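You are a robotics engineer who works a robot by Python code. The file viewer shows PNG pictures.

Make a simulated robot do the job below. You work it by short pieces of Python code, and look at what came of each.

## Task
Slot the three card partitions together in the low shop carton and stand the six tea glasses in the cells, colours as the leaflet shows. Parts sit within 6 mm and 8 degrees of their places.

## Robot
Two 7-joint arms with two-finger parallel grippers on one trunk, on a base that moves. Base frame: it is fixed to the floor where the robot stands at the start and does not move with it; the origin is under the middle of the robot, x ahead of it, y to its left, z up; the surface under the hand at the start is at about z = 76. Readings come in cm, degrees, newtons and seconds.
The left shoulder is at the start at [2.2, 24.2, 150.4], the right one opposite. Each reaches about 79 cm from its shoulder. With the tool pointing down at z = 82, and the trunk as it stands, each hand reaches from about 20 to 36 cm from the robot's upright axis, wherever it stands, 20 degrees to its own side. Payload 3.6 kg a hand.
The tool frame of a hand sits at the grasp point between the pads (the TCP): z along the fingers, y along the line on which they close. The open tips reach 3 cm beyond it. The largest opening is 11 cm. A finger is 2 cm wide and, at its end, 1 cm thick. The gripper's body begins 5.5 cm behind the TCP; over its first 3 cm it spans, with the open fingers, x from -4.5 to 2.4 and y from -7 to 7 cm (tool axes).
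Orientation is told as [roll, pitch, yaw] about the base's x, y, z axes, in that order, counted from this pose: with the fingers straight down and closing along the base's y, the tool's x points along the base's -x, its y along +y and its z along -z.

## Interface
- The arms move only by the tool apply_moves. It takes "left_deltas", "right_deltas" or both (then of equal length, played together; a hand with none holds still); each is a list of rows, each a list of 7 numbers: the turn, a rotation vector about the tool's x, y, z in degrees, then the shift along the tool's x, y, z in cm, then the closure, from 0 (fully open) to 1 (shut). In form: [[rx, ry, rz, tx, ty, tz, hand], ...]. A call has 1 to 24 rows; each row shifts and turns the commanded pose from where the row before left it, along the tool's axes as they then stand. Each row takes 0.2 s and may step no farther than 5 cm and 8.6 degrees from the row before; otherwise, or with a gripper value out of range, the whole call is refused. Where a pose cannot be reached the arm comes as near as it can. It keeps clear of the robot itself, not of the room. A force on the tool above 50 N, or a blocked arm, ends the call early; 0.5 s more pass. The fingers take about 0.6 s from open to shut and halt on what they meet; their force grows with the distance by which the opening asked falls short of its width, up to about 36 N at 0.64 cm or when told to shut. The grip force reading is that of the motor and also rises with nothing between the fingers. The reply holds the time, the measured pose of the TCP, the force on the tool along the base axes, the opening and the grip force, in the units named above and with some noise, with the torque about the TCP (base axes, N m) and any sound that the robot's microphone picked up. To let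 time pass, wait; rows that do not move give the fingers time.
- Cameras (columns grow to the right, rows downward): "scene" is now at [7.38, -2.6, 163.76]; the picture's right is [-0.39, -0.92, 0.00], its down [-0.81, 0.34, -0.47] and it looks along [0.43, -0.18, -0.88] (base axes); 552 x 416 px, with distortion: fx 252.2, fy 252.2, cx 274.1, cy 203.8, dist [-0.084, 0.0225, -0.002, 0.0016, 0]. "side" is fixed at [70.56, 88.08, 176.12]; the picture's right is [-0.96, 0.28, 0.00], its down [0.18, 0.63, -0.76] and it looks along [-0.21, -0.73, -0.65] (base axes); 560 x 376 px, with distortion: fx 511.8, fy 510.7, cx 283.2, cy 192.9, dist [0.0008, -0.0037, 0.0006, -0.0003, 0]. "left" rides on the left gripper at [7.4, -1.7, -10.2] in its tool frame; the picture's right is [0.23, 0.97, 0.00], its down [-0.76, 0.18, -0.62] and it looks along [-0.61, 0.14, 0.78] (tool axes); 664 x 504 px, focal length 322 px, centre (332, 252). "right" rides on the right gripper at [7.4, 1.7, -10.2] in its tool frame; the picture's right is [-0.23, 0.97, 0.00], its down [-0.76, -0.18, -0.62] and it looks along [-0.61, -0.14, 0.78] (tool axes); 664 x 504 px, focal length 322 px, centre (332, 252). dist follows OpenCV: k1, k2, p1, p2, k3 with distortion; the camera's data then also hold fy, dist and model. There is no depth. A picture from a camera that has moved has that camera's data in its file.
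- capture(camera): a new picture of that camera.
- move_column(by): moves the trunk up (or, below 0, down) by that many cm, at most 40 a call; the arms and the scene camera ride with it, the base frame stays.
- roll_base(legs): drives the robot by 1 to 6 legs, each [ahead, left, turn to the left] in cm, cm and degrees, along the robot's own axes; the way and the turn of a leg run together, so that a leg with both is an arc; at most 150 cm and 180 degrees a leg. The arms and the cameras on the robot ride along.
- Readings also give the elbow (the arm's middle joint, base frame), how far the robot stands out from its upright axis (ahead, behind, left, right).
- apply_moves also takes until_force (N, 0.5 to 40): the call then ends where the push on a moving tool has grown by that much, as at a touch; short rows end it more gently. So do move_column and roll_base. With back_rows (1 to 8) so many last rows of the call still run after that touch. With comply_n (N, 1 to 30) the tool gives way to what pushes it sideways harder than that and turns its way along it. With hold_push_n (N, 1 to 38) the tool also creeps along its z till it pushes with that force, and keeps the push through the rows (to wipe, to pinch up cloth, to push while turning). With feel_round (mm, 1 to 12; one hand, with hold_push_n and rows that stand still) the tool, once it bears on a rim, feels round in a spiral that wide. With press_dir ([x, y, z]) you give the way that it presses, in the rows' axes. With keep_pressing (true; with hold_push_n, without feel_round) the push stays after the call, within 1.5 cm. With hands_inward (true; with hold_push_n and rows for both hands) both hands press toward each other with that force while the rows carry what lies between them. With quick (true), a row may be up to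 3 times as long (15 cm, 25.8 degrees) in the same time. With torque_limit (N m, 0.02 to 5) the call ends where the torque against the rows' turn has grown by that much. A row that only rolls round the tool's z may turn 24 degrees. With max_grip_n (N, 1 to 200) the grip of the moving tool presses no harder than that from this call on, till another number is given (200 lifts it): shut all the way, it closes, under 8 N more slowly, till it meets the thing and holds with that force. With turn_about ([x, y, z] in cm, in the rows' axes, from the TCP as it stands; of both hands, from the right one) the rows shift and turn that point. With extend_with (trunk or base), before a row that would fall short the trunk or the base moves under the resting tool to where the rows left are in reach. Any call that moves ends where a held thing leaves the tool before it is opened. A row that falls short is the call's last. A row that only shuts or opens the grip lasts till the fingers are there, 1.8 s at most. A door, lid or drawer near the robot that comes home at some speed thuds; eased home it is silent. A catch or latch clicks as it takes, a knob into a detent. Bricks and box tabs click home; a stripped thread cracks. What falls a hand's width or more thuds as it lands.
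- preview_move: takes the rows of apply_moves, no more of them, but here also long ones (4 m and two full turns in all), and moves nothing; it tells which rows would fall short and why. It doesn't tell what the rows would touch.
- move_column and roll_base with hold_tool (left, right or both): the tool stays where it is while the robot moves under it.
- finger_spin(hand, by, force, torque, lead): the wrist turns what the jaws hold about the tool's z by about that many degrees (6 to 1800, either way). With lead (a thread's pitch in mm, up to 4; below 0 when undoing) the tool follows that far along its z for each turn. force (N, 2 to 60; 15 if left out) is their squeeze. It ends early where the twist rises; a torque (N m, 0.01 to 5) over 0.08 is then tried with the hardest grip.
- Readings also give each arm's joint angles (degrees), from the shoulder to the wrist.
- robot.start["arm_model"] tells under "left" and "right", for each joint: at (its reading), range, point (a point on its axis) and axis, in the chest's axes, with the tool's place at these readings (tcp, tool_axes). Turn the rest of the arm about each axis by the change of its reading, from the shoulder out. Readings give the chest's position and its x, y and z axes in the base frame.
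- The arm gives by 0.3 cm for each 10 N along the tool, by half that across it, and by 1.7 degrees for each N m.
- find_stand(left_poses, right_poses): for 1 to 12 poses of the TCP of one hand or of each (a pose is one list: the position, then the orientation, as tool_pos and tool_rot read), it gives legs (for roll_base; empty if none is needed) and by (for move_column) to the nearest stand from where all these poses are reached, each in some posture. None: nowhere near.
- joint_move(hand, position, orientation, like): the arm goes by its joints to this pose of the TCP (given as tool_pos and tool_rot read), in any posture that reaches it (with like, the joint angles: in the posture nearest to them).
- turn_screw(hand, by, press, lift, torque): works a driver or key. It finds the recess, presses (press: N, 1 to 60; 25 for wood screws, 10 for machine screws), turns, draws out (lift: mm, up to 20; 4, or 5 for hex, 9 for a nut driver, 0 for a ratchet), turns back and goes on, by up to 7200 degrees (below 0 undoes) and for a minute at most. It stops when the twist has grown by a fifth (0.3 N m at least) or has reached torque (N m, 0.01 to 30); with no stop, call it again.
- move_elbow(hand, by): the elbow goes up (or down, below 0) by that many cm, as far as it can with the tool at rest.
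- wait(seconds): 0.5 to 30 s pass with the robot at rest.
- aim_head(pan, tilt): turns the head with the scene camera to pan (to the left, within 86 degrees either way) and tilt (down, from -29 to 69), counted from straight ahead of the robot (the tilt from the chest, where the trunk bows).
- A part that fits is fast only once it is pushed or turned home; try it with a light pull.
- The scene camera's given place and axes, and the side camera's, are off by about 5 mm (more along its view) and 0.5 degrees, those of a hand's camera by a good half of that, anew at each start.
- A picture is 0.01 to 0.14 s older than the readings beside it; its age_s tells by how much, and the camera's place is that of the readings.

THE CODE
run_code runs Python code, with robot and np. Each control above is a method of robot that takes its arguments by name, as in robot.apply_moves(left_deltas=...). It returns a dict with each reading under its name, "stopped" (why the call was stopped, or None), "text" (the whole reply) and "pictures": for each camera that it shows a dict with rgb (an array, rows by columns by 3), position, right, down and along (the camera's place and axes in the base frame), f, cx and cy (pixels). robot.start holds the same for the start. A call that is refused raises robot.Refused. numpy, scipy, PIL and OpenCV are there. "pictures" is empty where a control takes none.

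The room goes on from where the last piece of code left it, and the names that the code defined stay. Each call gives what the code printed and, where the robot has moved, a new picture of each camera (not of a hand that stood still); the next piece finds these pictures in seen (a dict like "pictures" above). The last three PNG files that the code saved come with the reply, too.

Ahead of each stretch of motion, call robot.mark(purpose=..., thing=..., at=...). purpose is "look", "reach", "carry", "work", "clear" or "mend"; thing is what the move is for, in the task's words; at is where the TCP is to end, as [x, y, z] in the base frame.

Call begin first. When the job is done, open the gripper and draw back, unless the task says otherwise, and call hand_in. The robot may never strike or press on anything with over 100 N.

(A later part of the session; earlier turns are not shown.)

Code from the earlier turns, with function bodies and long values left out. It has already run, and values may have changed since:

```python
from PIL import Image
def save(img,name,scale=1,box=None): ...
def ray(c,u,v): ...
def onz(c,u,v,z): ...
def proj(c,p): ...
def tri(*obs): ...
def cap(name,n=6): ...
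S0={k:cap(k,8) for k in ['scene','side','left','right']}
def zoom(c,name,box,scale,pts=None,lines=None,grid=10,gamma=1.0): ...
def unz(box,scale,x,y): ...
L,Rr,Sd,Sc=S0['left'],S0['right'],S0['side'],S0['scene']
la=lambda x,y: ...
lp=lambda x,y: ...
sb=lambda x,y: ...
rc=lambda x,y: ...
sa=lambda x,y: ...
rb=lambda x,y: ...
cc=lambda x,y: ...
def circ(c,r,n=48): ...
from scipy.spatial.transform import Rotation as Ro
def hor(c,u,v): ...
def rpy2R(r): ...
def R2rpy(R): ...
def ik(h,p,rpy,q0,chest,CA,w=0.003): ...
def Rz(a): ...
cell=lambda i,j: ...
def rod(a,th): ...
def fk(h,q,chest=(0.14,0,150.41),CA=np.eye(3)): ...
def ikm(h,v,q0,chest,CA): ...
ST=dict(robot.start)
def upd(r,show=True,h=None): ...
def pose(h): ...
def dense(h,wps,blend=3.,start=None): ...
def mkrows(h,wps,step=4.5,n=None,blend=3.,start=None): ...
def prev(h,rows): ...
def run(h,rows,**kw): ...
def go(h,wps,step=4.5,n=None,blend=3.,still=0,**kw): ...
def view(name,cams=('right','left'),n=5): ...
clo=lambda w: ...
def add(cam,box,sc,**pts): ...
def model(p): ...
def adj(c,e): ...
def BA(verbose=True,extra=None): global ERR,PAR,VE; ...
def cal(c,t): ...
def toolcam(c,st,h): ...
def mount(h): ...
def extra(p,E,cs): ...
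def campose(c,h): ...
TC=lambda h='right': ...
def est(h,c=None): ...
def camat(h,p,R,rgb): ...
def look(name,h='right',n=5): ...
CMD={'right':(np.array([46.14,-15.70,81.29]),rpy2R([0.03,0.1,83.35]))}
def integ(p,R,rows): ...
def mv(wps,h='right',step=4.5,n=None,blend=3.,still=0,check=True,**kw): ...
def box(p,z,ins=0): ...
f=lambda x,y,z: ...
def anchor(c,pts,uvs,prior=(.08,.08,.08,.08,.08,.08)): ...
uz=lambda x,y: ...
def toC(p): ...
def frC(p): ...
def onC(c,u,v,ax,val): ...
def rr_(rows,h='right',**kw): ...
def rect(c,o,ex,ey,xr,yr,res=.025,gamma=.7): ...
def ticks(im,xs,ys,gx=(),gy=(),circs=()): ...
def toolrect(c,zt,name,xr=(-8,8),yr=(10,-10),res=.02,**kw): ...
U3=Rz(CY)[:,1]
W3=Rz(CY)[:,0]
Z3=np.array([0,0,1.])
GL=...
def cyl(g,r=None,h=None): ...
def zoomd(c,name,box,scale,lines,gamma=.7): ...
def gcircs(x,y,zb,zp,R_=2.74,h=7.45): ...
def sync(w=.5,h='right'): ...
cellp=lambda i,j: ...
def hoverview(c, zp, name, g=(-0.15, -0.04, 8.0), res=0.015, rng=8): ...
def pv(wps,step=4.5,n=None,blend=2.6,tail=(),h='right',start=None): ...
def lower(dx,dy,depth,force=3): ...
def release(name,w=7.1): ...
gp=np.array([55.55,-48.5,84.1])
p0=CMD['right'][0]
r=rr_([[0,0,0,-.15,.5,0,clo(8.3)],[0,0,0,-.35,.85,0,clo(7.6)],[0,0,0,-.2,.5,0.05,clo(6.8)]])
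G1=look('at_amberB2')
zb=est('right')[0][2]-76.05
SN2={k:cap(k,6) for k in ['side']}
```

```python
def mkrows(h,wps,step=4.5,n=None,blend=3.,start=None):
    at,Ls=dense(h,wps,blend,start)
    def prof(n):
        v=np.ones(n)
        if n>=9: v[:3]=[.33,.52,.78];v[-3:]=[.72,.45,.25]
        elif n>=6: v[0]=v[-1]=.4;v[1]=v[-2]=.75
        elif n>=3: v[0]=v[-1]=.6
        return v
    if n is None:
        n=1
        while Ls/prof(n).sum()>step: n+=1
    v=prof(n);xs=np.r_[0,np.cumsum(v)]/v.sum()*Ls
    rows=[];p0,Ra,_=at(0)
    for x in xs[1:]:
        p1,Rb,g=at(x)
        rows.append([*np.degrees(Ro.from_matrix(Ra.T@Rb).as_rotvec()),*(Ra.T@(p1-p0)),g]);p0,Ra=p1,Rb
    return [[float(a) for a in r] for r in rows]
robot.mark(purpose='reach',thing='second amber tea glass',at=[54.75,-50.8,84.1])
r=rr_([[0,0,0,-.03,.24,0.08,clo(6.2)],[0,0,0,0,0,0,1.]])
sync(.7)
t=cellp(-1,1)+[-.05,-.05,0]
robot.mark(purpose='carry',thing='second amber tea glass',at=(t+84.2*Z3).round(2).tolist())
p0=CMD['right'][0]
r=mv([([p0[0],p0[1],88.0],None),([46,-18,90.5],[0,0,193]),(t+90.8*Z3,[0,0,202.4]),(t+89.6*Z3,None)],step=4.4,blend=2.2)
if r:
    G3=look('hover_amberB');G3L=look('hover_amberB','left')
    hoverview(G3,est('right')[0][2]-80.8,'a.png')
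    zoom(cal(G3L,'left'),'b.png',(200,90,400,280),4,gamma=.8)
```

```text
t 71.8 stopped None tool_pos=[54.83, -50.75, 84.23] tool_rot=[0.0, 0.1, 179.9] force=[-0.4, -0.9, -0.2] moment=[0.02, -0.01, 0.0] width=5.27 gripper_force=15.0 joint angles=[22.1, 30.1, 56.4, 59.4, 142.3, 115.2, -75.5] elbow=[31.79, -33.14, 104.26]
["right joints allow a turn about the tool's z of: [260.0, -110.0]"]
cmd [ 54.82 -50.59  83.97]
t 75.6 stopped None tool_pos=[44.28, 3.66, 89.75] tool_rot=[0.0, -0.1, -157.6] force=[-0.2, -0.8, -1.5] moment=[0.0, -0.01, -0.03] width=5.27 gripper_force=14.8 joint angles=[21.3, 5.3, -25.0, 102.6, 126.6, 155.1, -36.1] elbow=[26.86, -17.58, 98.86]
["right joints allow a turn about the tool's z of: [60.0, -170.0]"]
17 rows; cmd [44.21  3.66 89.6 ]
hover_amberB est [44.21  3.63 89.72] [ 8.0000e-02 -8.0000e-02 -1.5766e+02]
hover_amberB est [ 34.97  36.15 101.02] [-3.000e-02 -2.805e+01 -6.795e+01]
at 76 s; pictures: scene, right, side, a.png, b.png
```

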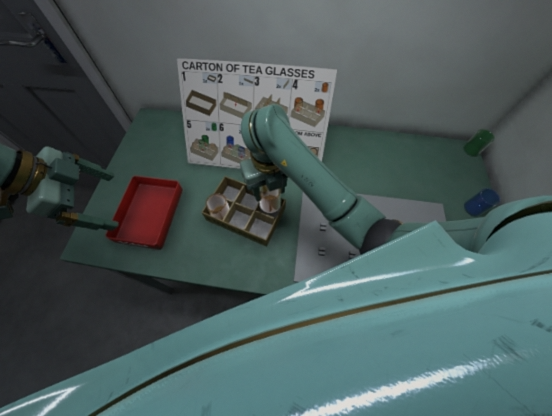

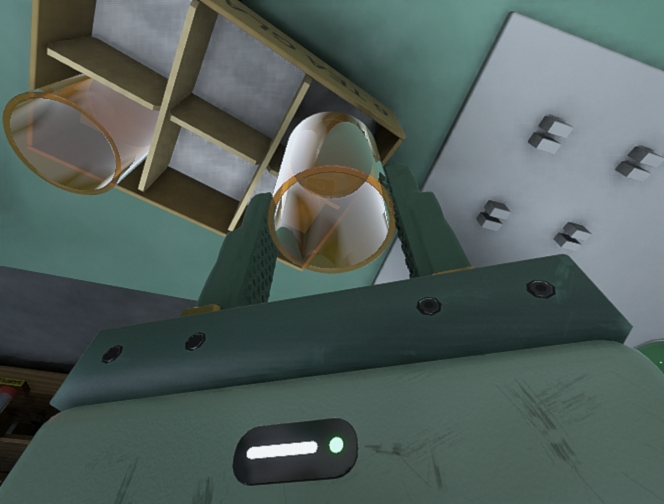

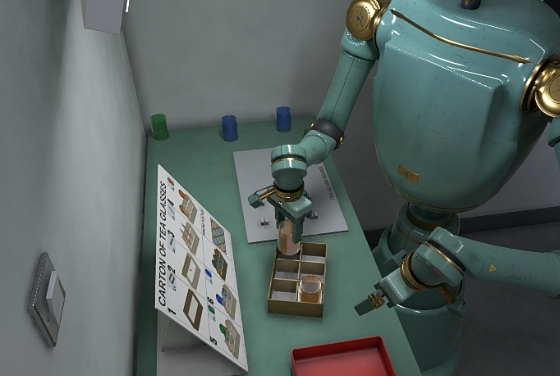

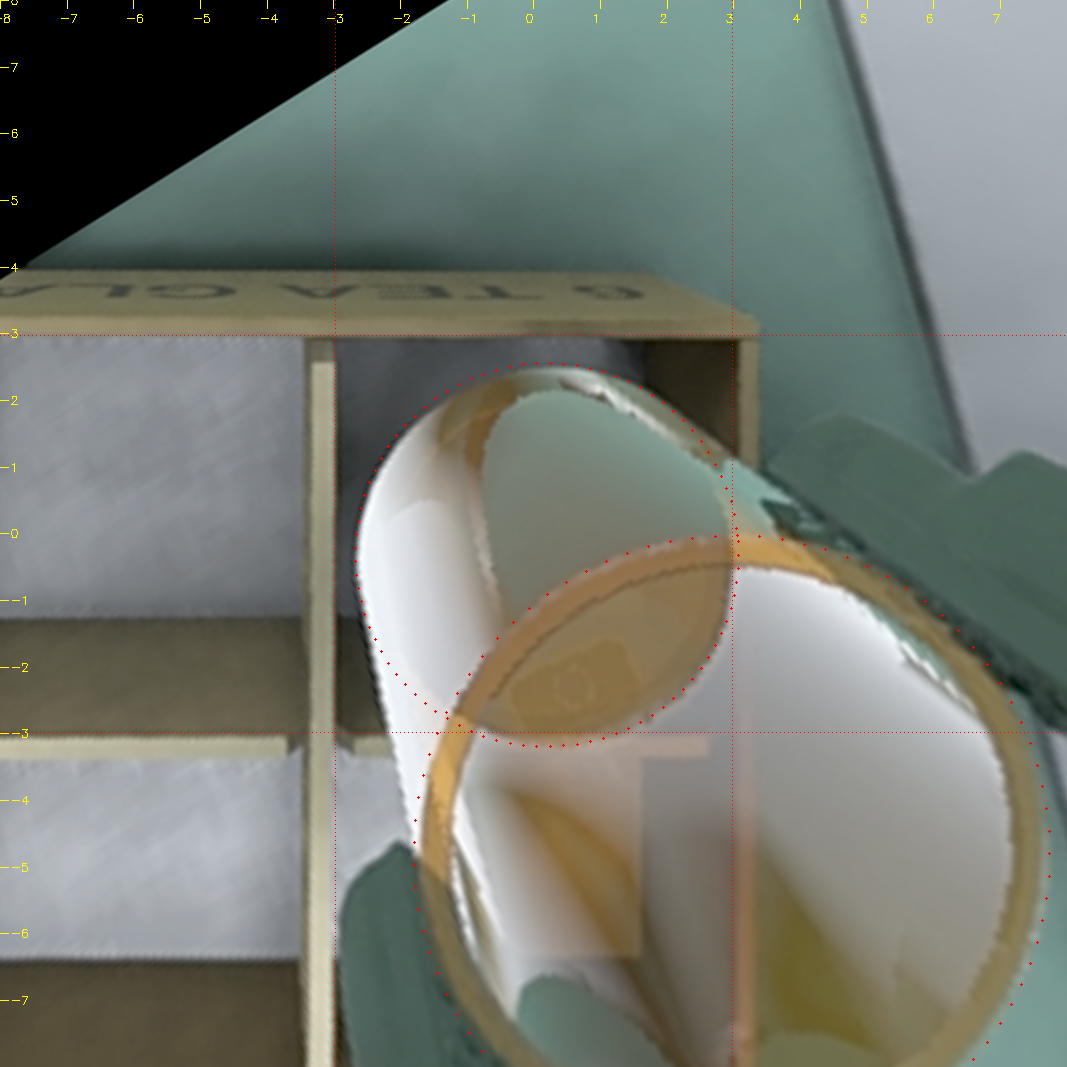

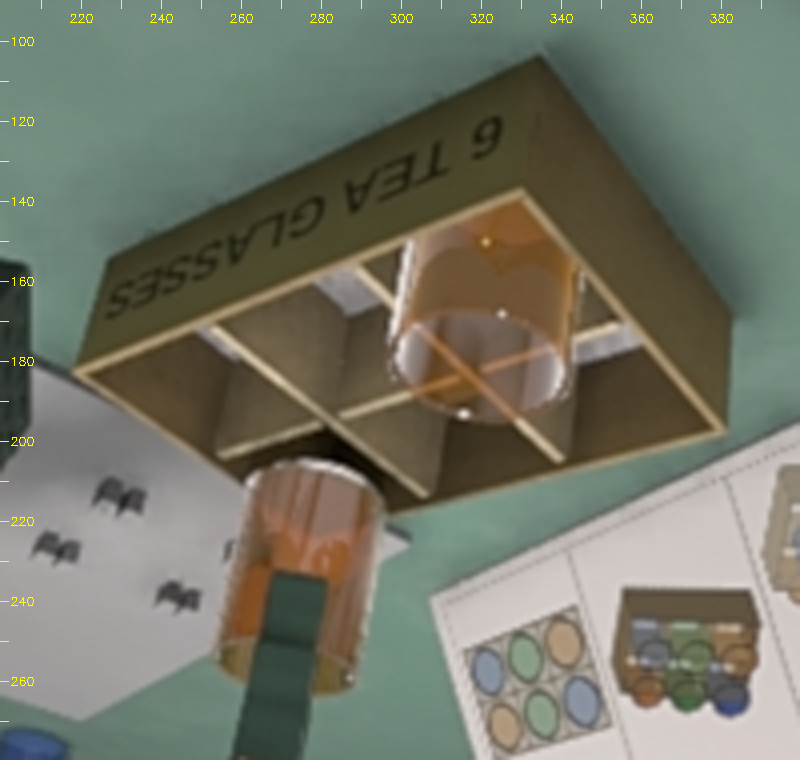

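```python
r=lower(0,0,5.7)
if r:
    G4=look('in_amberB');G4L=look('in_amberB','left')
    hoverview(G4,3.5,'a.png',res=.025)
    SN3={k:cap(k,8) for k in ['side','scene']}
    zoomd(cal(SN3['scene'],'scene'),'b.png',(412,20,552,230),6,[l[::2] for l in cyl(GL['greenF'])+cyl(GL['blueA'])])
    zoomd(cal(SN3['side'],'side'),'c.png',(100,0,230,180),6,[l[::3] for l in cyl(GL['greenF'])])
```

```text
t 79.5 stopped stopped in row 17 (right hand): the force on the tool changed by as much as was asked; the commanded pose now lies on the row's line, as far along as the tool got tool_pos=[44.32, 3.66, 84.46] tool_rot=[0.1, -0.1, -157.6] force=[-0.7, 0.1, -1.0] moment=[0.0, 0.03, 0.0] width=5.27 gripper_force=15.1 joint angles=[15.5, -2.8, -17.1, 95.2, 129.4, 136.0, -31.9] elbow=[23.12, -15.11, 98.02]
["right joints allow a turn about the tool's z of: [10.0, -170.0]", "stopped in row 17 (right hand): the force on the tool changed by as much as was asked; the commanded pose now lies on the row's line, as far along as the tool got"]
cmd [44.2   3.61 84.46]
in_amberB est [44.2   3.61 84.46] [ 8.0000e-02 -3.0000e-02 -1.5764e+02]
in_amberB est [ 34.97  36.16 101.01] [-4.000e-02 -2.805e+01 -6.795e+01]
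at 79 s; pictures: scene, right, side, a.png, b.png, c.png
```

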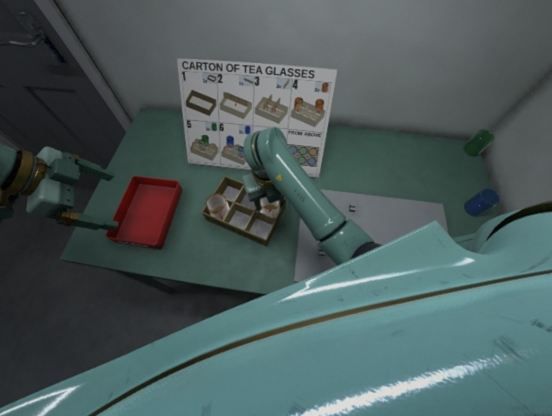

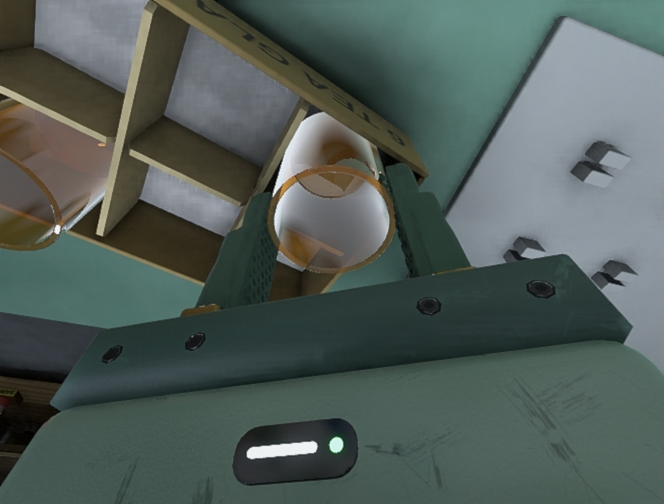

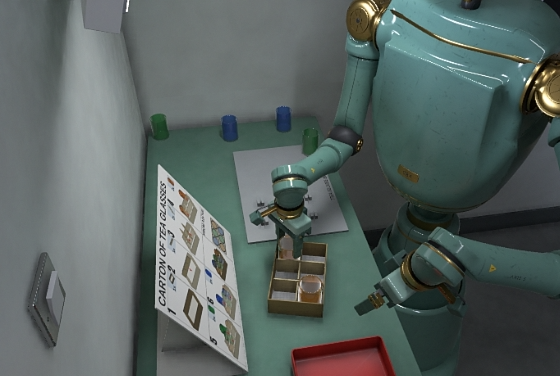

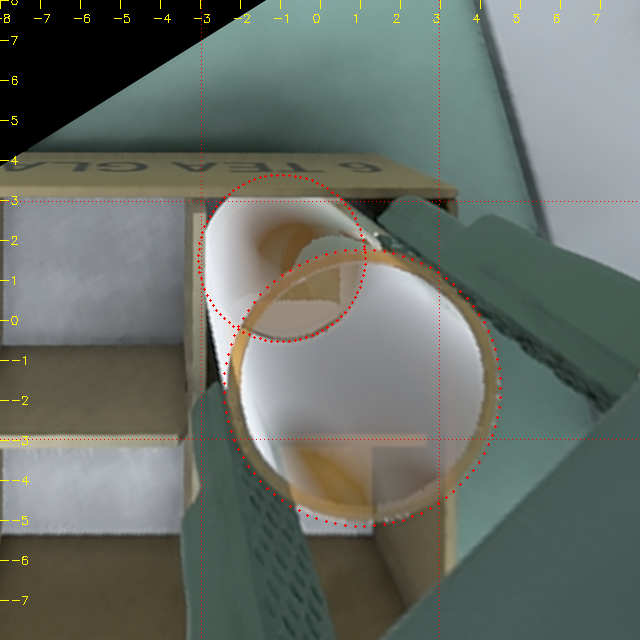

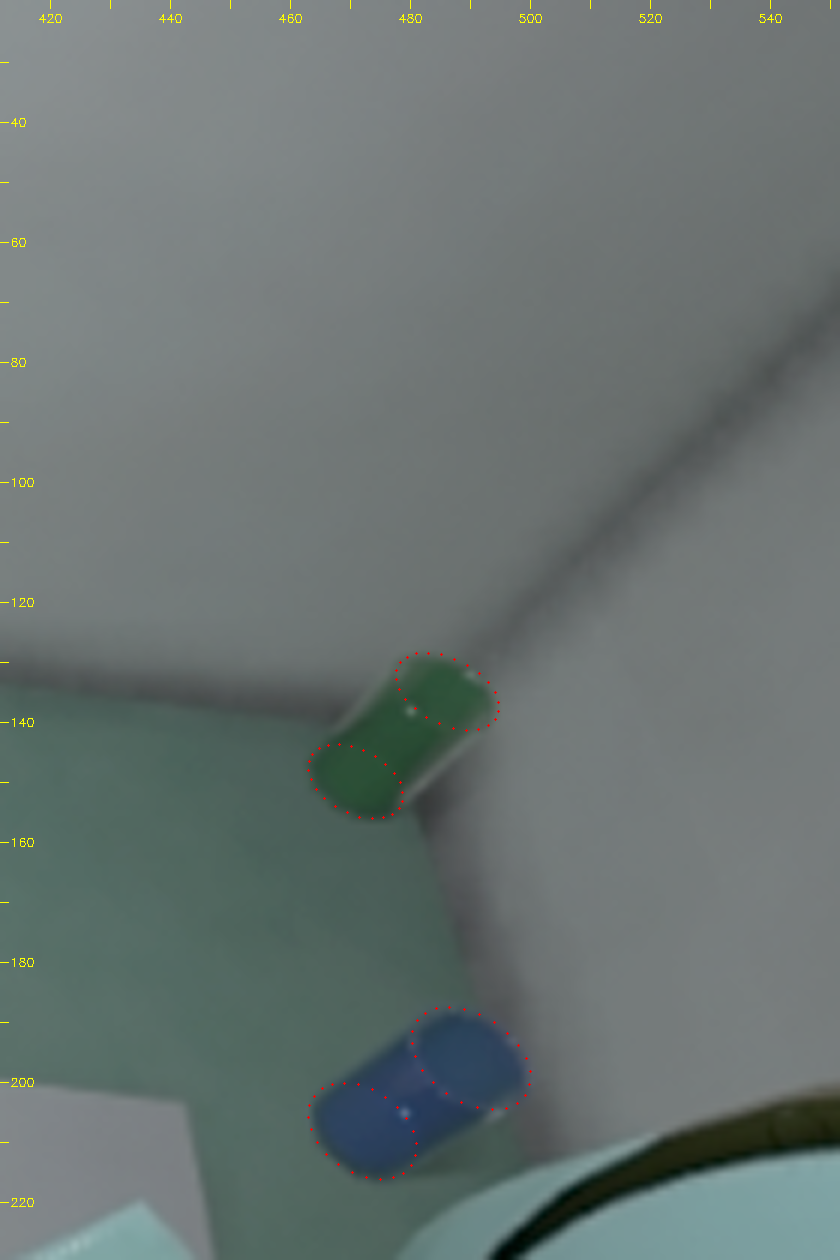

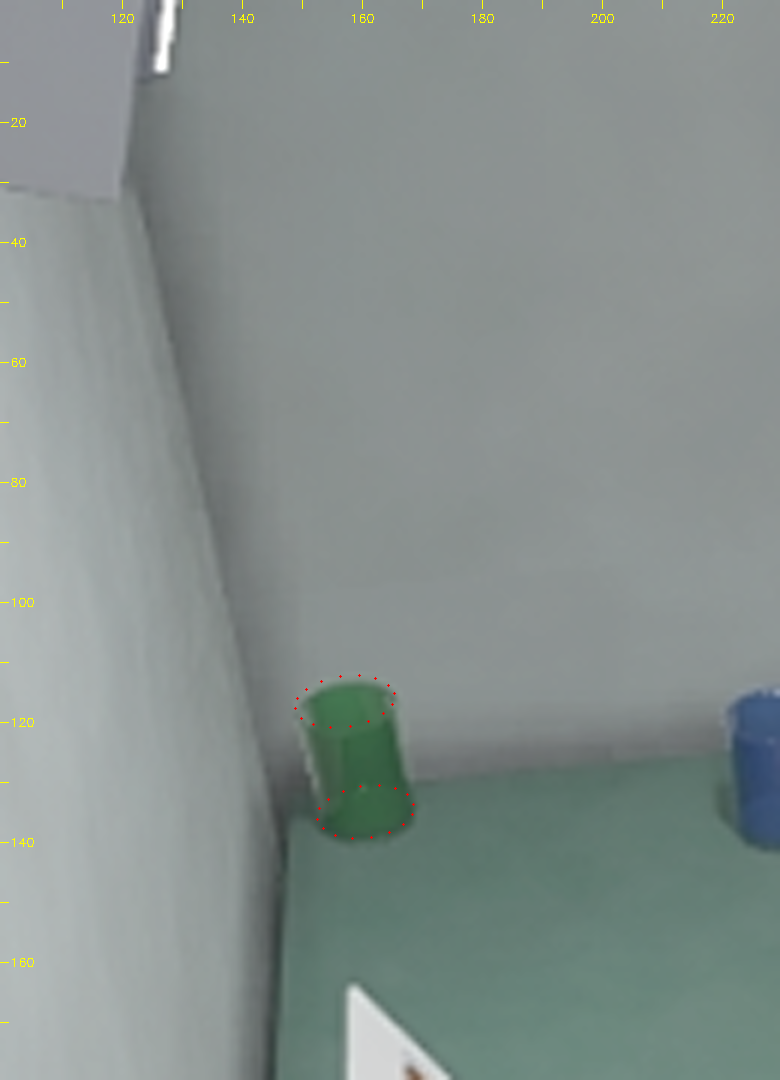

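```python
sd=cal(SN3['side'],'side');sc3=cal(SN3['scene'],'scene');sc0=cal(S0['scene'],'scene')
rays=[hor(sd,*unz((100,0),6,150,260)),hor(sd,*unz((100,0),6,215,530)),hor(sd,*unz((100,0),6,250,700)),hor(sc3,*unz((412,20),6,750,385)),hor(sc3,*unz((412,20),6,600,535)),hor(sc0,*unz((276,0),4,415,170))]
A=np.zeros((2,2));b=np.zeros(2)
for o,d in rays: Mx=np.eye(2)-np.outer(d,d);A+=Mx;b+=Mx@o
corner=np.linalg.solve(A,b);print('corner',corner,[round(float(d[0]*(corner-o)[1]-d[1]*(corner-o)[0]),2) for o,d in rays])
TX=Rz(-6.55)[:,0];TY=Rz(-6.55)[:,1]
gF=np.array([69.55,-64.85,76.]);cr=np.r_[corner,76]
print('glass to walls',(cr-gF)@TX,(cr-gF)@TY)
for p in [onz(sd,*unz((100,0),6,287,830),76),onz(sd,*unz((100,0),6,275,1070),76),onz(sc3,*unz((412,20),6,0,685),76),onz(sc3,*unz((412,20),6,320,724),76),onz(sc3,*unz((412,20),6,420,825),76),onz(sc3,*unz((412,20),6,520,1150),76),onz(cal(Rr,'right'),*unz((40,0),4,565,930),76)]:
    print('table edge',((p-gF)@TX).round(2),((p-gF)@TY).round(2))
for uv in [(300+530/3,695/3),(300+775/3,660/3),(300+215/3,737/3)]: print('skirt',((onz(sd,*uv,0)-gF)@TY).round(2))
o,d=ray(sd,84,28);print('cabinet',o+d*((cr-o)@TX)/(d@TX))
print(ST['chest position'],ST['chest axes'],ST['right_joint angles'])
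# body corners from the right camera: rail's lower camera-side edge
for uv in [(103,330),(568,254)]: print('rail',onz(TC(),*uv,-5.5).round(2))
```

```text
corner [ 74.82453243 -70.27445501] [-0.24, 0.13, 0.06, 0.18, 0.34, -0.48]
glass to walls 5.858872720958297 -4.787380798093165
table edge 4.46 1.03
table edge 4.48 23.16
table edge 4.18 20.19
table edge 4.21 0.99
table edge -2.71 -3.25
table edge -23.5 -3.24
table edge -18.07 -3.2
skirt -4.79
skirt -5.48
skirt -4.58
cabinet [ 80.70536908 -19.05643934 134.12341813]
[4.22, 0.49, 128.09] [[0.9104, 0.4067, -0.0759], [-0.4079, 0.913, -0.0001], [0.0692, 0.031, 0.9971]] [15.5, -2.8, -17.1, 95.2, 129.4, 136.0, -31.9]
rail [ 2.01 -5.57 -5.5 ]
rail [ 2.01  5.59 -5.5 ]
at 79 s; pictures: none, as the robot has not moved
```

```python
def tiltpose(g_,psi,th,dz=8.0):
    a=Rz(psi)[:,0];s,c_=np.sin(np.radians(th)),np.cos(np.radians(th))
    return np.array(g_,float)-(2.9*s-c_+.05)*a+dz*Z3,[0,th,psi+180]
ch=np.array(ST['chest position']);CA=np.array(ST['chest axes']).T
for th in [35,40]:
    p_,r_=tiltpose(gF,-53,th);print(th,p_.round(2),rpy2R(r_)[:,2].round(2),rpy2R(r_)[:,0].round(2))
    print(' stand',robot.find_stand(right_poses=[[*p_,*r_],[*(p_+4*Z3),*r_]])['text'].replace('\n',' '))
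    for dz in [-12,-15,-18]:
        k=-dz/22;CA2=CA@Ro.from_euler('y',4*k,degrees=True).as_matrix();ch2=ch+[2.43*k,1.02*k,dz]
        q,e,mg=ikm('right',[*p_,*r_],np.array([22,30,56,60,142,115,-40.]),ch2,CA2);pts=fk('right',q,ch2,CA2)[2]
        print('  ',dz,q.round(0),round(e,2),round(mg),pts[3].round(0),np.linalg.norm(pts[5]-pts[1]).round(1))
    for j in [1,-1]:
      for psi in [35,45,55]:
        p2,r2=tiltpose(cellp(0,j)+76.25*Z3,psi,th)
        q,e,mg=ikm('right',[*p2,*r2],np.array([20,0,-25,90,130,120,-40.]),ch,CA);pts=fk('right',q,ch,CA)[2]
        print('  put',j,psi,q.round(0),round(e,2),round(mg),pts[3].round(0),robot.find_stand(right_poses=[[*p2,*r2],[*(p2+9*Z3),*r2]])['text'].replace('\n',' '))
```

```text
35 [ 69.01 -64.14  84.  ] [ 0.35 -0.46 -0.82] [ 0.49 -0.65  0.57]
 stand legs: [[0.0, -7.5, 0.0]] by: -20.0
   -12 [ 51.  48.  56.  28. 139.  63.  -3.] 0.0 25 [ 41. -37. 103.] 59.6
   -15 [ 50.  46.  55.  37. 139.  72.  -9.] 0.0 25 [ 41. -36. 100.] 58.7
   -18 [ 50.  47.  53.  43. 139.  79. -12.] 0.0 25 [ 41. -36.  97.] 57.9
  put 1 35 [  4.  -1. -23. 102. 149.  80. -10.] 0.01 15 [ 17. -18.  97.] legs: [] by: 0.0
  put 1 45 [  2.  -4. -17. 102. 157.  79. -28.] 0.02 7 [ 16. -17.  97.] legs: [] by: 0.0
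  put 1 55 [  2.  -8.  -9. 102. 162.  82. -48.] 0.03 2 [ 16. -16.  97.] legs: [] by: 0.0
  put -1 35 [  2.   1. -35. 105. 141.  83.   1.] 0.0 23 [ 16. -19.  97.] legs: [] by: 0.0
  put -1 45 [ -1.  -1. -29. 106. 150.  80. -15.] 0.02 14 [ 15. -19.  97.] legs: [] by: 0.0
  put -1 55 [ -2.  -4. -22. 106. 158.  80. -34.] 0.03 6 [ 14. -18.  97.] legs: [] by: 0.0
40 [ 68.86 -63.93  84.  ] [ 0.39 -0.51 -0.77] [ 0.46 -0.61  0.64]
 stand legs: [[0.0, -7.5, 0.0]] by: -20.0
   -12 [ 46.  42.  60.  39. 139.  62.  -5.] 0.0 25 [ 40. -35. 100.] 58.5
   -15 [ 46.  42.  58.  46. 139.  70.  -9.] 0.0 25 [ 40. -35.  97.] 57.5
   -18 [ 46.  42.  56.  51. 139.  77. -12.] 0.0 25 [ 40. -35.  94.] 56.6
  put 1 35 [  1.   1. -24. 103. 150.  72.  -5.] 0.02 14 [ 16. -20.  97.] legs: [] by: 0.0
  put 1 45 [  0.  -1. -18. 104. 160.  71. -24.] 0.03 4 [ 16. -19.  97.] legs: [] by: 0.0
  put 1 55 [ -0.  -7.  -9. 103. 168.  74. -47.] 0.04 -4 [ 14. -17.  97.] legs: [] by: 0.0
  put -1 35 [ -1.   2. -35. 106. 141.  75.   5.] 0.0 23 [ 15. -20.  97.] legs: [] by: 0.0
  put -1 45 [ -3.   1. -30. 107. 152.  71. -10.] 0.02 12 [ 14. -21.  97.] legs: [] by: 0.0
  put -1 55 [ -4.  -1. -23. 107. 162.  71. -30.] 0.04 2 [ 13. -20.  97.] legs: [] by: 0.0
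at 79 s; pictures: scene, side
```

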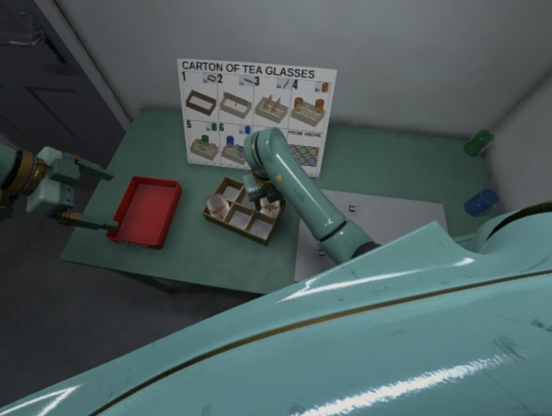

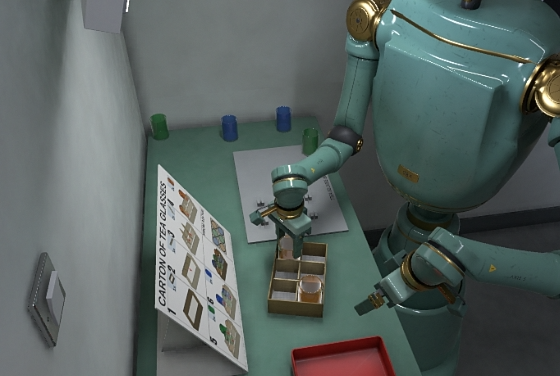

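```python
p0=CMD['right'][0]
for th,psi in [(38,-50),(42,-50),(45,-50)]:
    p_,r_=tiltpose(gF,psi,th);a=Rz(psi)[:,0]
    for back,up in [(0,0),(0,19),(3,19),(3,17)]:
        rows=mkrows('right',[([p0[0],p0[1],90],None),(p_-back*a+up*Z3,r_)],n=22,start=CMD['right'])
        print(th,back,up,robot.preview_move(right_deltas=rows)['text'][:420])
    print(robot.find_stand(right_poses=[[*p_,*r_]])['text'].replace('\n',' '))
```

```text
38 0 0 right hand would fall short: row 20, 21, 22 (row 20: the arm is stretched; short by 1.9 cm and 2.0 degrees; the last pose is in reach with the trunk moved by -20.0 cm; with extend_with the robot looks for a place from which the rows are in reach)
38 0 19 every row is in reach
38 3 19 every row is in reach
38 3 17 every row is in reach
legs: [[0.0, -7.5, 0.0]] by: -20.0
42 0 0 right hand would fall short: row 20, 21, 22 (row 20: the arm is stretched; short by 1.1 cm and 1.0 degrees; the last pose is in reach with the trunk moved by -15.0 cm; with extend_with the robot looks for a place from which the rows are in reach)
42 0 19 every row is in reach
42 3 19 every row is in reach
42 3 17 every row is in reach
legs: [[0.0, -7.5, 0.0]] by: -20.0
45 0 0 right hand would fall short: row 20, 21, 22 (row 20: the arm is stretched; short by 0.5 cm and 1.0 degrees; the last pose is in reach with the trunk moved by -15.0 cm; with extend_with the robot looks for a place from which the rows are in reach)
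45 0 19 every row is in reach
45 3 19 every row is in reach
45 3 17 every row is in reach
legs: [[0.0, -7.5, 0.0]] by: -20.0
at 79 s; pictures: scene, side
```

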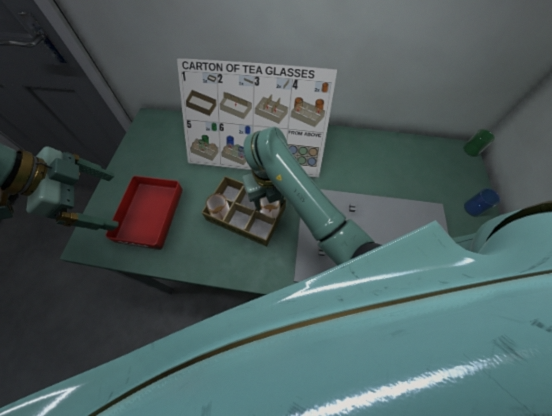

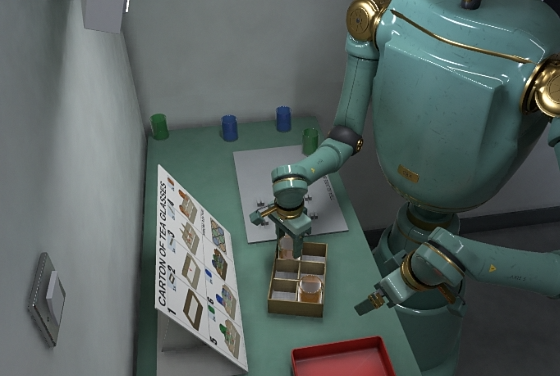

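```python
TH,PSI=42,-51
pF,rF=tiltpose(gF,PSI,TH);aF=Rz(PSI)[:,0];wF=pF-4*aF+19*Z3
for j in [1,-1]:
  for psi in [36,42,48]:
    p2,r2=tiltpose(cellp(0,j)+76.25*Z3,psi,TH)
    rows=mkrows('right',[([p0[0],p0[1],90],None),(wF,rF)],n=5,start=CMD['right'])
    rows+=mkrows('right',[([50,-22,97],[0,TH,175]),(p2+9.5*Z3,r2)],n=15,start=(wF,rpy2R(rF)))
    rows+=mkrows('right',[(p2,r2)],n=4,start=(p2+9.5*Z3,rpy2R(r2)))
    print(j,psi,robot.preview_move(right_deltas=rows)['text'][:300])
```

```text
1 36 every row is in reach
1 42 every row is in reach
1 48 right hand would fall short: row 24 (row 24: the arm would meet the robot's body; short by 1.5 cm and 0.0 degrees; another posture of the arm reaches the last pose; with extend_with the robot looks for a place from which the rows are in reach)
-1 36 every row is in reach
-1 42 every row is in reach
-1 48 every row is in reach
at 79 s; pictures: scene, side
```

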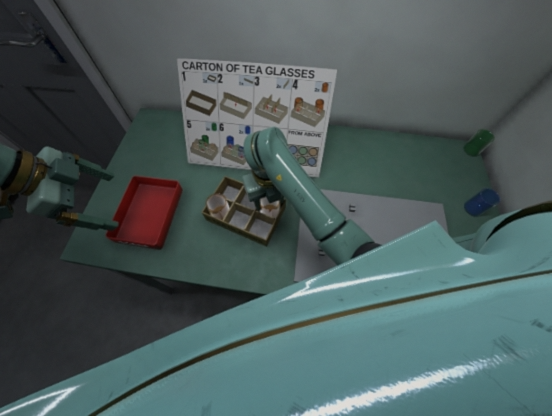

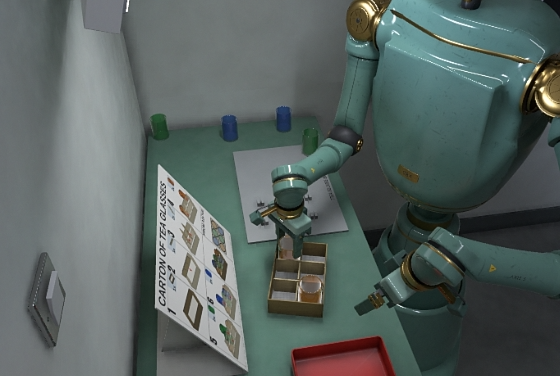

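```python
release('second amber tea glass')
robot.mark(purpose='reach',thing='green tea glass in the corner',at=pF.round(2).tolist())
p0=CMD['right'][0]
r=mv([([p0[0],p0[1],89.5],None),(wF,rF,clo(7.3))],step=4.5,blend=2.2)
if r:
    W1=look('wait_greenF')
    zoomd(cal(W1,'right'),'a.png',(130,0,530,320),3,cyl(gF))
```

```text
t 80.0 stopped None tool_pos=[44.15, 3.8, 84.62] tool_rot=[0.1, -0.1, -157.6] force=[0.0, -0.2, -0.2] moment=[-0.01, -0.01, -0.01] width=7.1 gripper_force=0.1 joint angles=[15.4, -2.9, -17.1, 95.3, 129.4, 135.9, -31.8] elbow=[22.75, -15.13, 98.29]
["right joints allow a turn about the tool's z of: [10.0, -170.0]"]
cmd [44.2   3.61 84.46]
t 84.5 stopped None tool_pos=[66.41, -60.85, 102.92] tool_rot=[-0.3, 41.9, 128.8] force=[-0.4, 0.1, 0.1] moment=[-0.01, 0.0, 0.01] width=7.39 gripper_force=0.0 joint angles=[34.5, 36.9, 52.0, 66.9, 141.7, 85.4, -12.4] elbow=[36.36, -33.93, 108.53]
["right joints allow a turn about the tool's z of: [210.0, -180.0]"]
20 rows; cmd [ 66.25 -60.77 103.  ]
wait_greenF est [ 66.42 -60.91 102.9 ] [ -0.35  41.9  128.74]
at 84 s; pictures: scene, right, side, a.png
```

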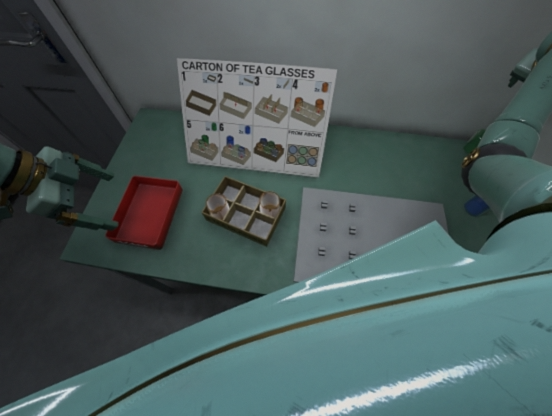

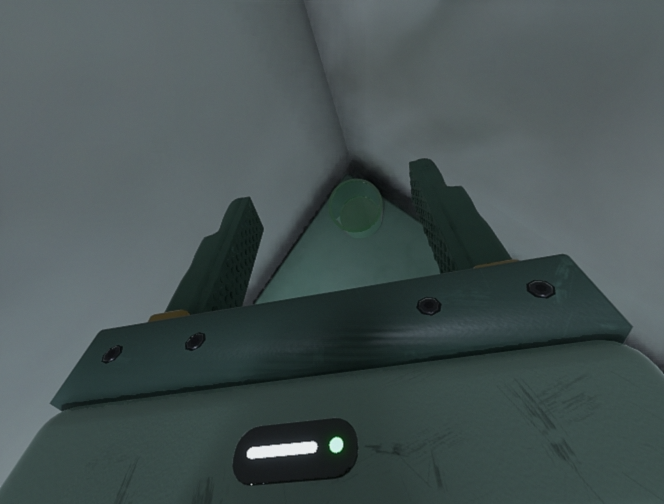

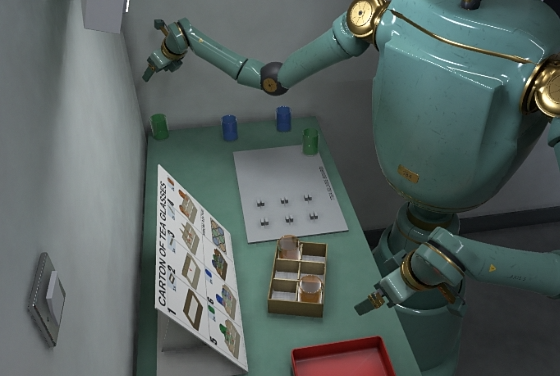

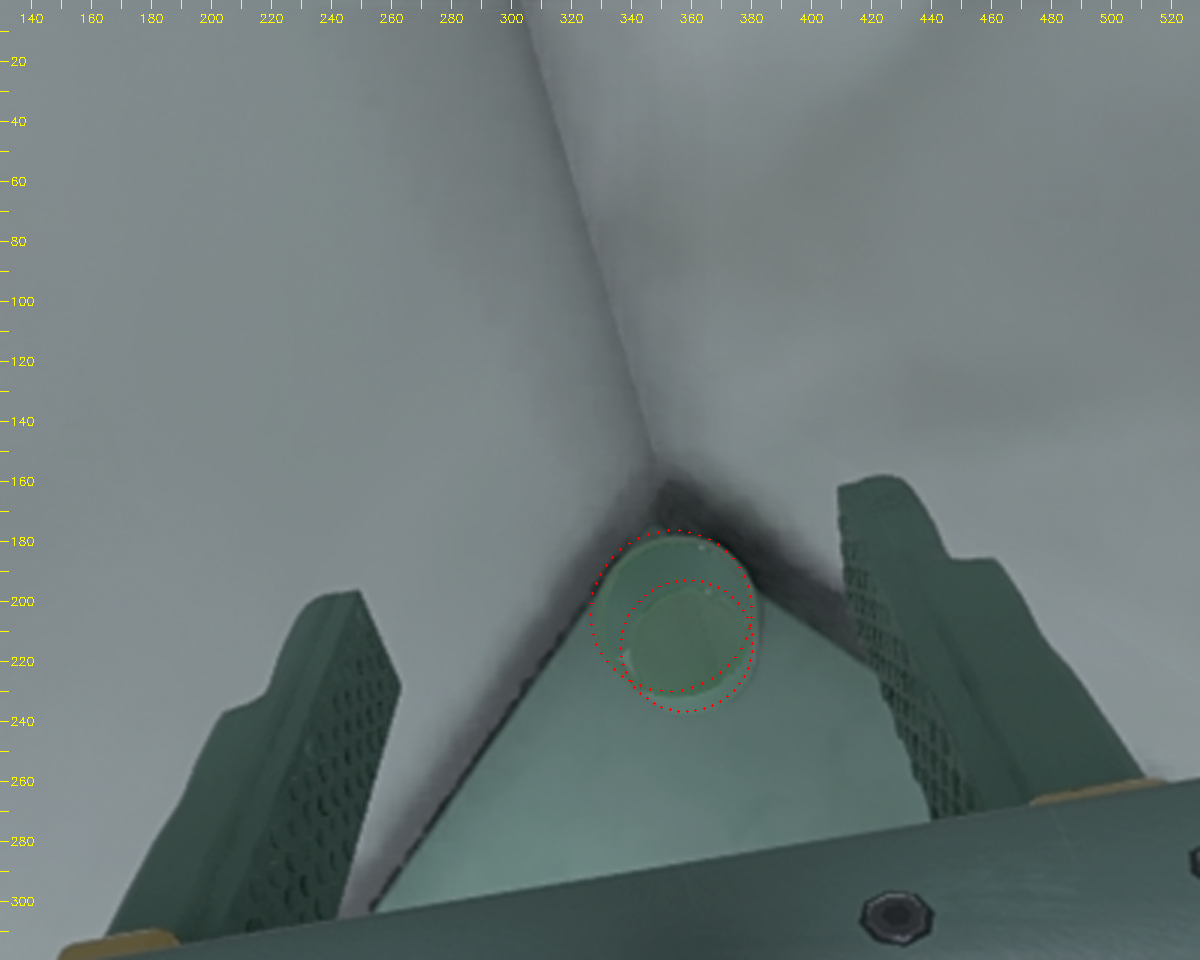

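```python
r=upd(robot.move_column(by=-14.5,hold_tool='left'))
W2=look('pre_greenF');CMD['right']=est('right')
def toprect(c,ctr,z,name,ex,ey,rng=7,res=.015,**kw):
    im,xs,ys=rect(cal(c,'right'),[ctr[0],ctr[1],z],ex,ey,(-rng,rng),(rng,-rng),res,gamma=.6);Image.fromarray(ticks(im,xs,ys,**kw)).save(name)
lF=np.cross(aF,Z3)
toprect(W2,gF,83.5,'a.png',lF,aF,circs=[(0,0,2.74)])
```

```text
time: 87.3
left_tool_pos: [34.95, 36.07, 101.16]
left_tool_rot: [0.1, -28.1, -68.0]
left_force: [-0.1, -0.2, 0.5]
left_moment: [0.02, 0.01, 0.02]
left_width: 11.0
left_gripper_force: 0.1
left_joint angles: [70.1, 51.7, -40.9, 115.1, 138.6, -118.2, 6.1]
left_elbow: [7.92, 54.1, 104.21]
right_tool_pos: [66.52, -60.67, 88.37]
right_tool_rot: [-0.2, 42.0, 128.9]
right_force: [0.6, 0.4, -1.0]
right_moment: [-0.01, -0.01, 0.01]
right_width: 7.39
right_gripper_force: 0.1
right_joint angles: [47.1, 30.5, 67.0, 75.1, 133.8, 85.7, -28.8]
right_elbow: [41.86, -29.08, 93.16]
trunk travel left (down, up): [-25.1, 51.2]
robot x, y, heading: [1.89, -0.82, 24.1]
stands out: [52.5, 30.1, 55.3, 85.1]
chest position: [8.21, 2.22, 113.71]
chest axes: [[0.8954, 0.4, -0.1958], [-0.4079, 0.913, 0.0001], [0.1788, 0.0797, 0.9806]]
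head pan, tilt: [-23.0, 62.0]
pre_greenF est [ 66.47 -60.72  88.39] [ -0.27  42.01 128.89]
at 87 s; pictures: scene, right, side, a.png
```

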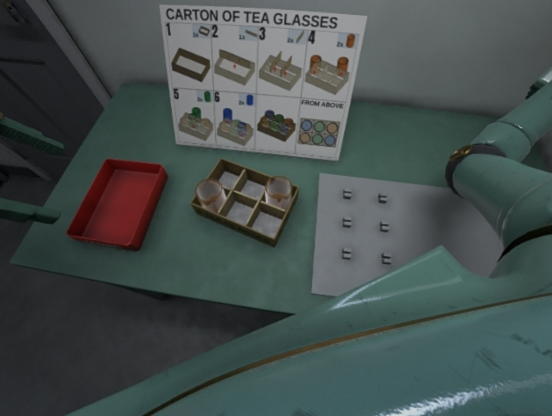

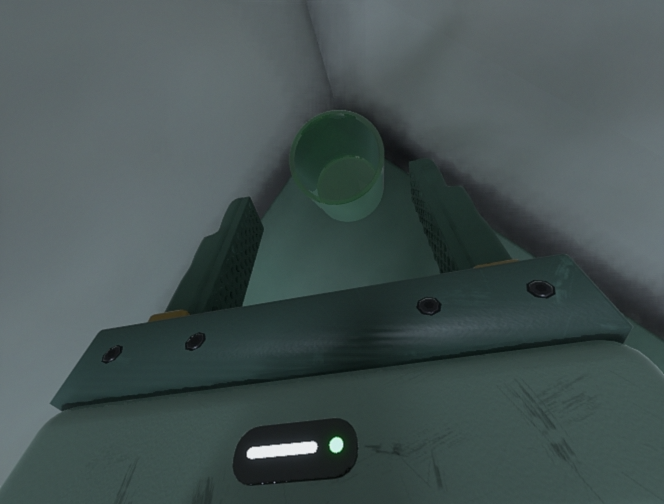

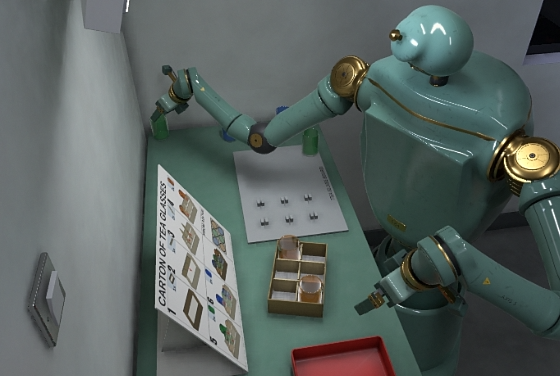

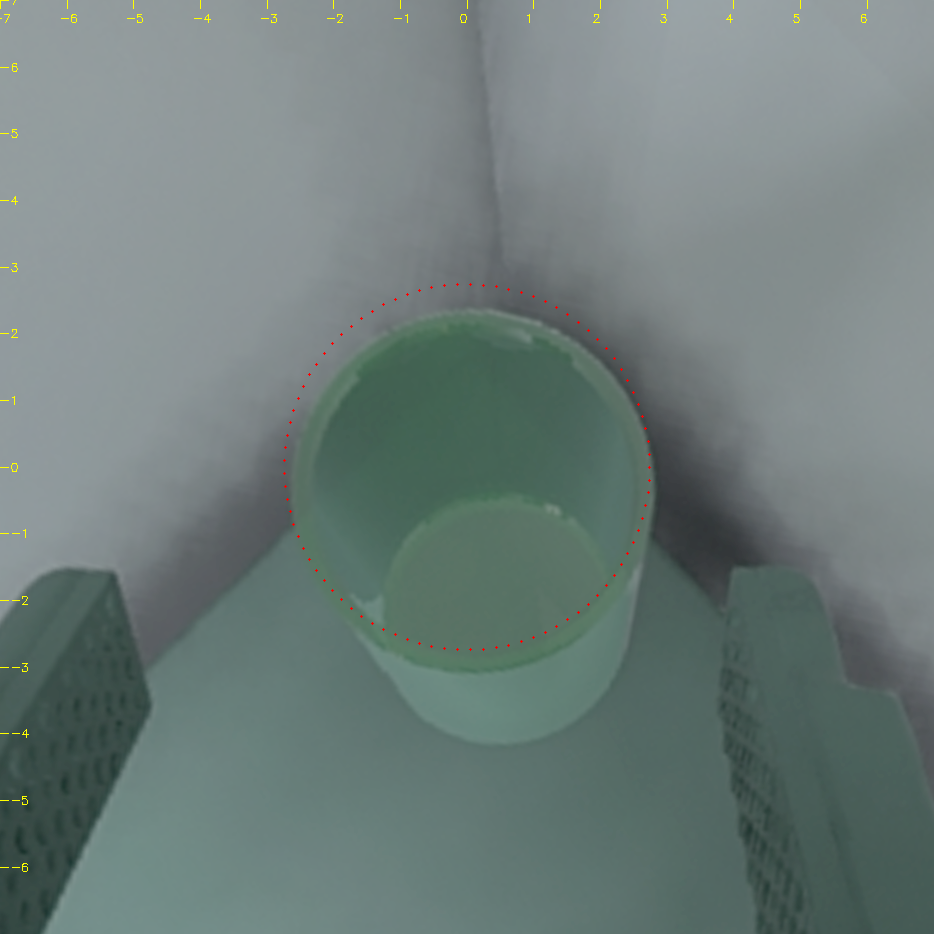

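```python
gF2=gF+.12*lF-.27*aF
pF,rF=tiltpose(gF2,PSI,TH,8.05)
r=mv([(pF,rF,clo(6.9))],step=.9,until_force=3)
if r:
    W3=look('at_greenF');p=est('right')[0]
    toprect(W3,p+1.25*aF,83.5,'a.png',lF,aF,circs=[(-.04,-.1,2.74)])
```

```text
t 90.1 stopped None tool_pos=[68.42, -63.77, 84.02] tool_rot=[-0.1, 42.0, 129.0] force=[0.6, 0.0, -0.3] moment=[-0.02, 0.03, -0.01] width=6.78 gripper_force=0.0 joint angles=[49.1, 36.3, 69.6, 56.2, 137.8, 69.1, -21.3] elbow=[41.71, -31.35, 95.3]
["right joints allow a turn about the tool's z of: [220.0, -170.0]"]
8 rows; cmd [ 68.5  -63.75  84.05]
at_greenF est [ 68.45 -63.79  83.91] [-1.0000e-01  4.2010e+01  1.2901e+02]
at 90 s; pictures: scene, right, side, a.png
```

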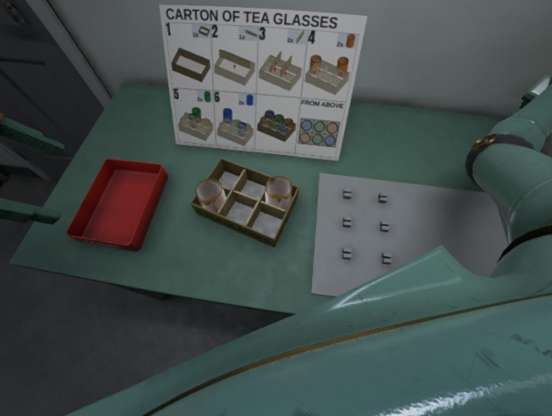

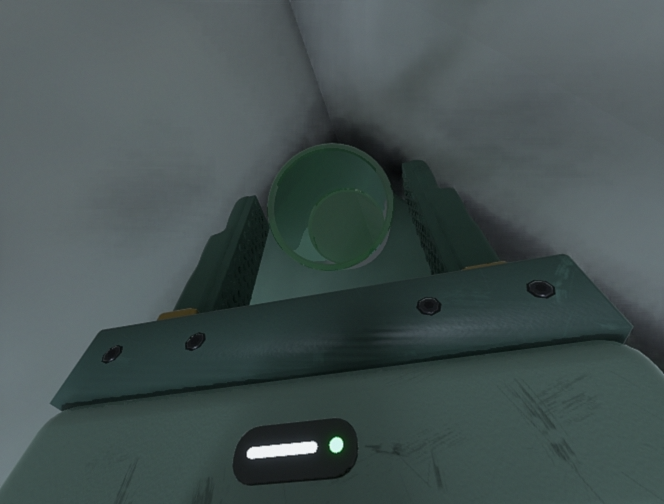

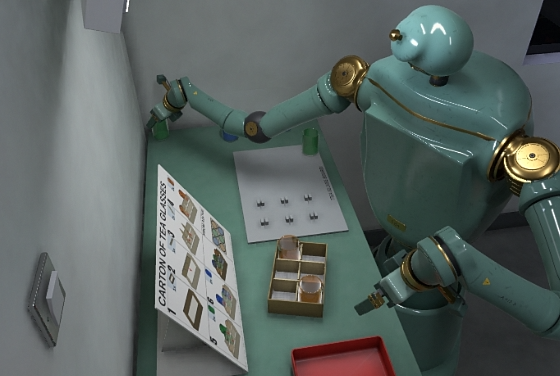

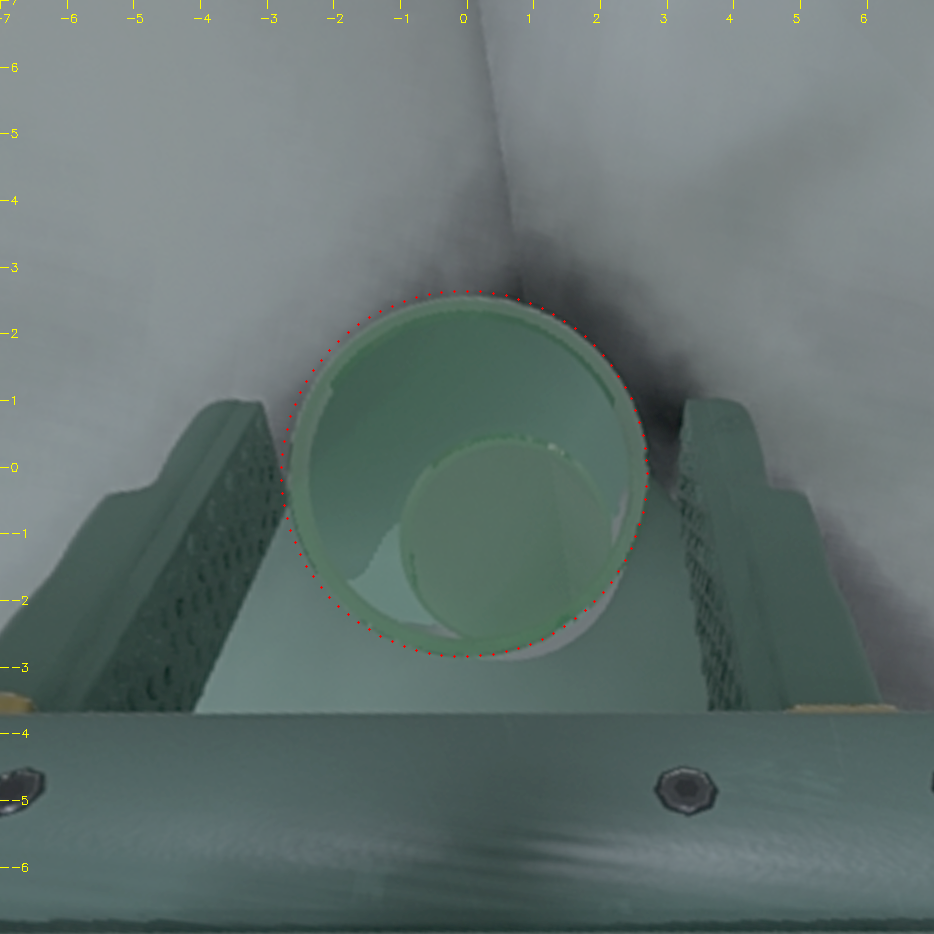

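```python
r=rr_([[0,0,0,0,.03,0,1.]])
W4=look('grip_greenF');sync(.6)
pC,rC=tiltpose(cellp(0,-1)+76.25*Z3,42,TH,8.05)
robot.mark(purpose='carry',thing='green tea glass from the corner',at=pC.round(2).tolist())
p0=CMD['right'][0]
r=mv([(p0+1.3*Z3,None),(p0+3*Z3-3.5*aF,None)],step=1.6,blend=1)
if r:
    W5=look('lift_greenF');p=est('right')[0]
    toprect(W5,p+1.25*aF,p[2]-.62,'a.png',lF,aF,circs=[(-.04,-.1,2.74)])
```

```text
t 91.5 stopped None tool_pos=[68.49, -63.78, 84.05] tool_rot=[0.2, 42.0, 129.2] force=[0.5, -0.2, 0.6] moment=[-0.02, 0.02, -0.01] width=5.42 gripper_force=15.0 joint angles=[49.2, 36.3, 69.5, 56.2, 137.5, 69.3, -21.3] elbow=[41.71, -31.35, 95.3]
["right joints allow a turn about the tool's z of: [220.0, -170.0]"]
cmd [ 68.48 -63.77  84.05]
grip_greenF est [ 68.47 -63.85  84.03] [  0.24  41.99 129.24]
Traceback (most recent call last):
  File "code52", line 4, in <module>
    pC,rC=tiltpose(cellp(0,-1)+76.25*Z3,42,TH,8.05)
                   ~~~~~^^^^^^
  File "code37", line 6, in <lambda>
    cellp=lambda i,j:CC+6.25*i*U3+3.12*j*W3
                                  ~~~~~~^~~
TypeError: unsupported operand type(s) for *: 'float' and 'dict'
at 91 s; pictures: scene, right, side
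```

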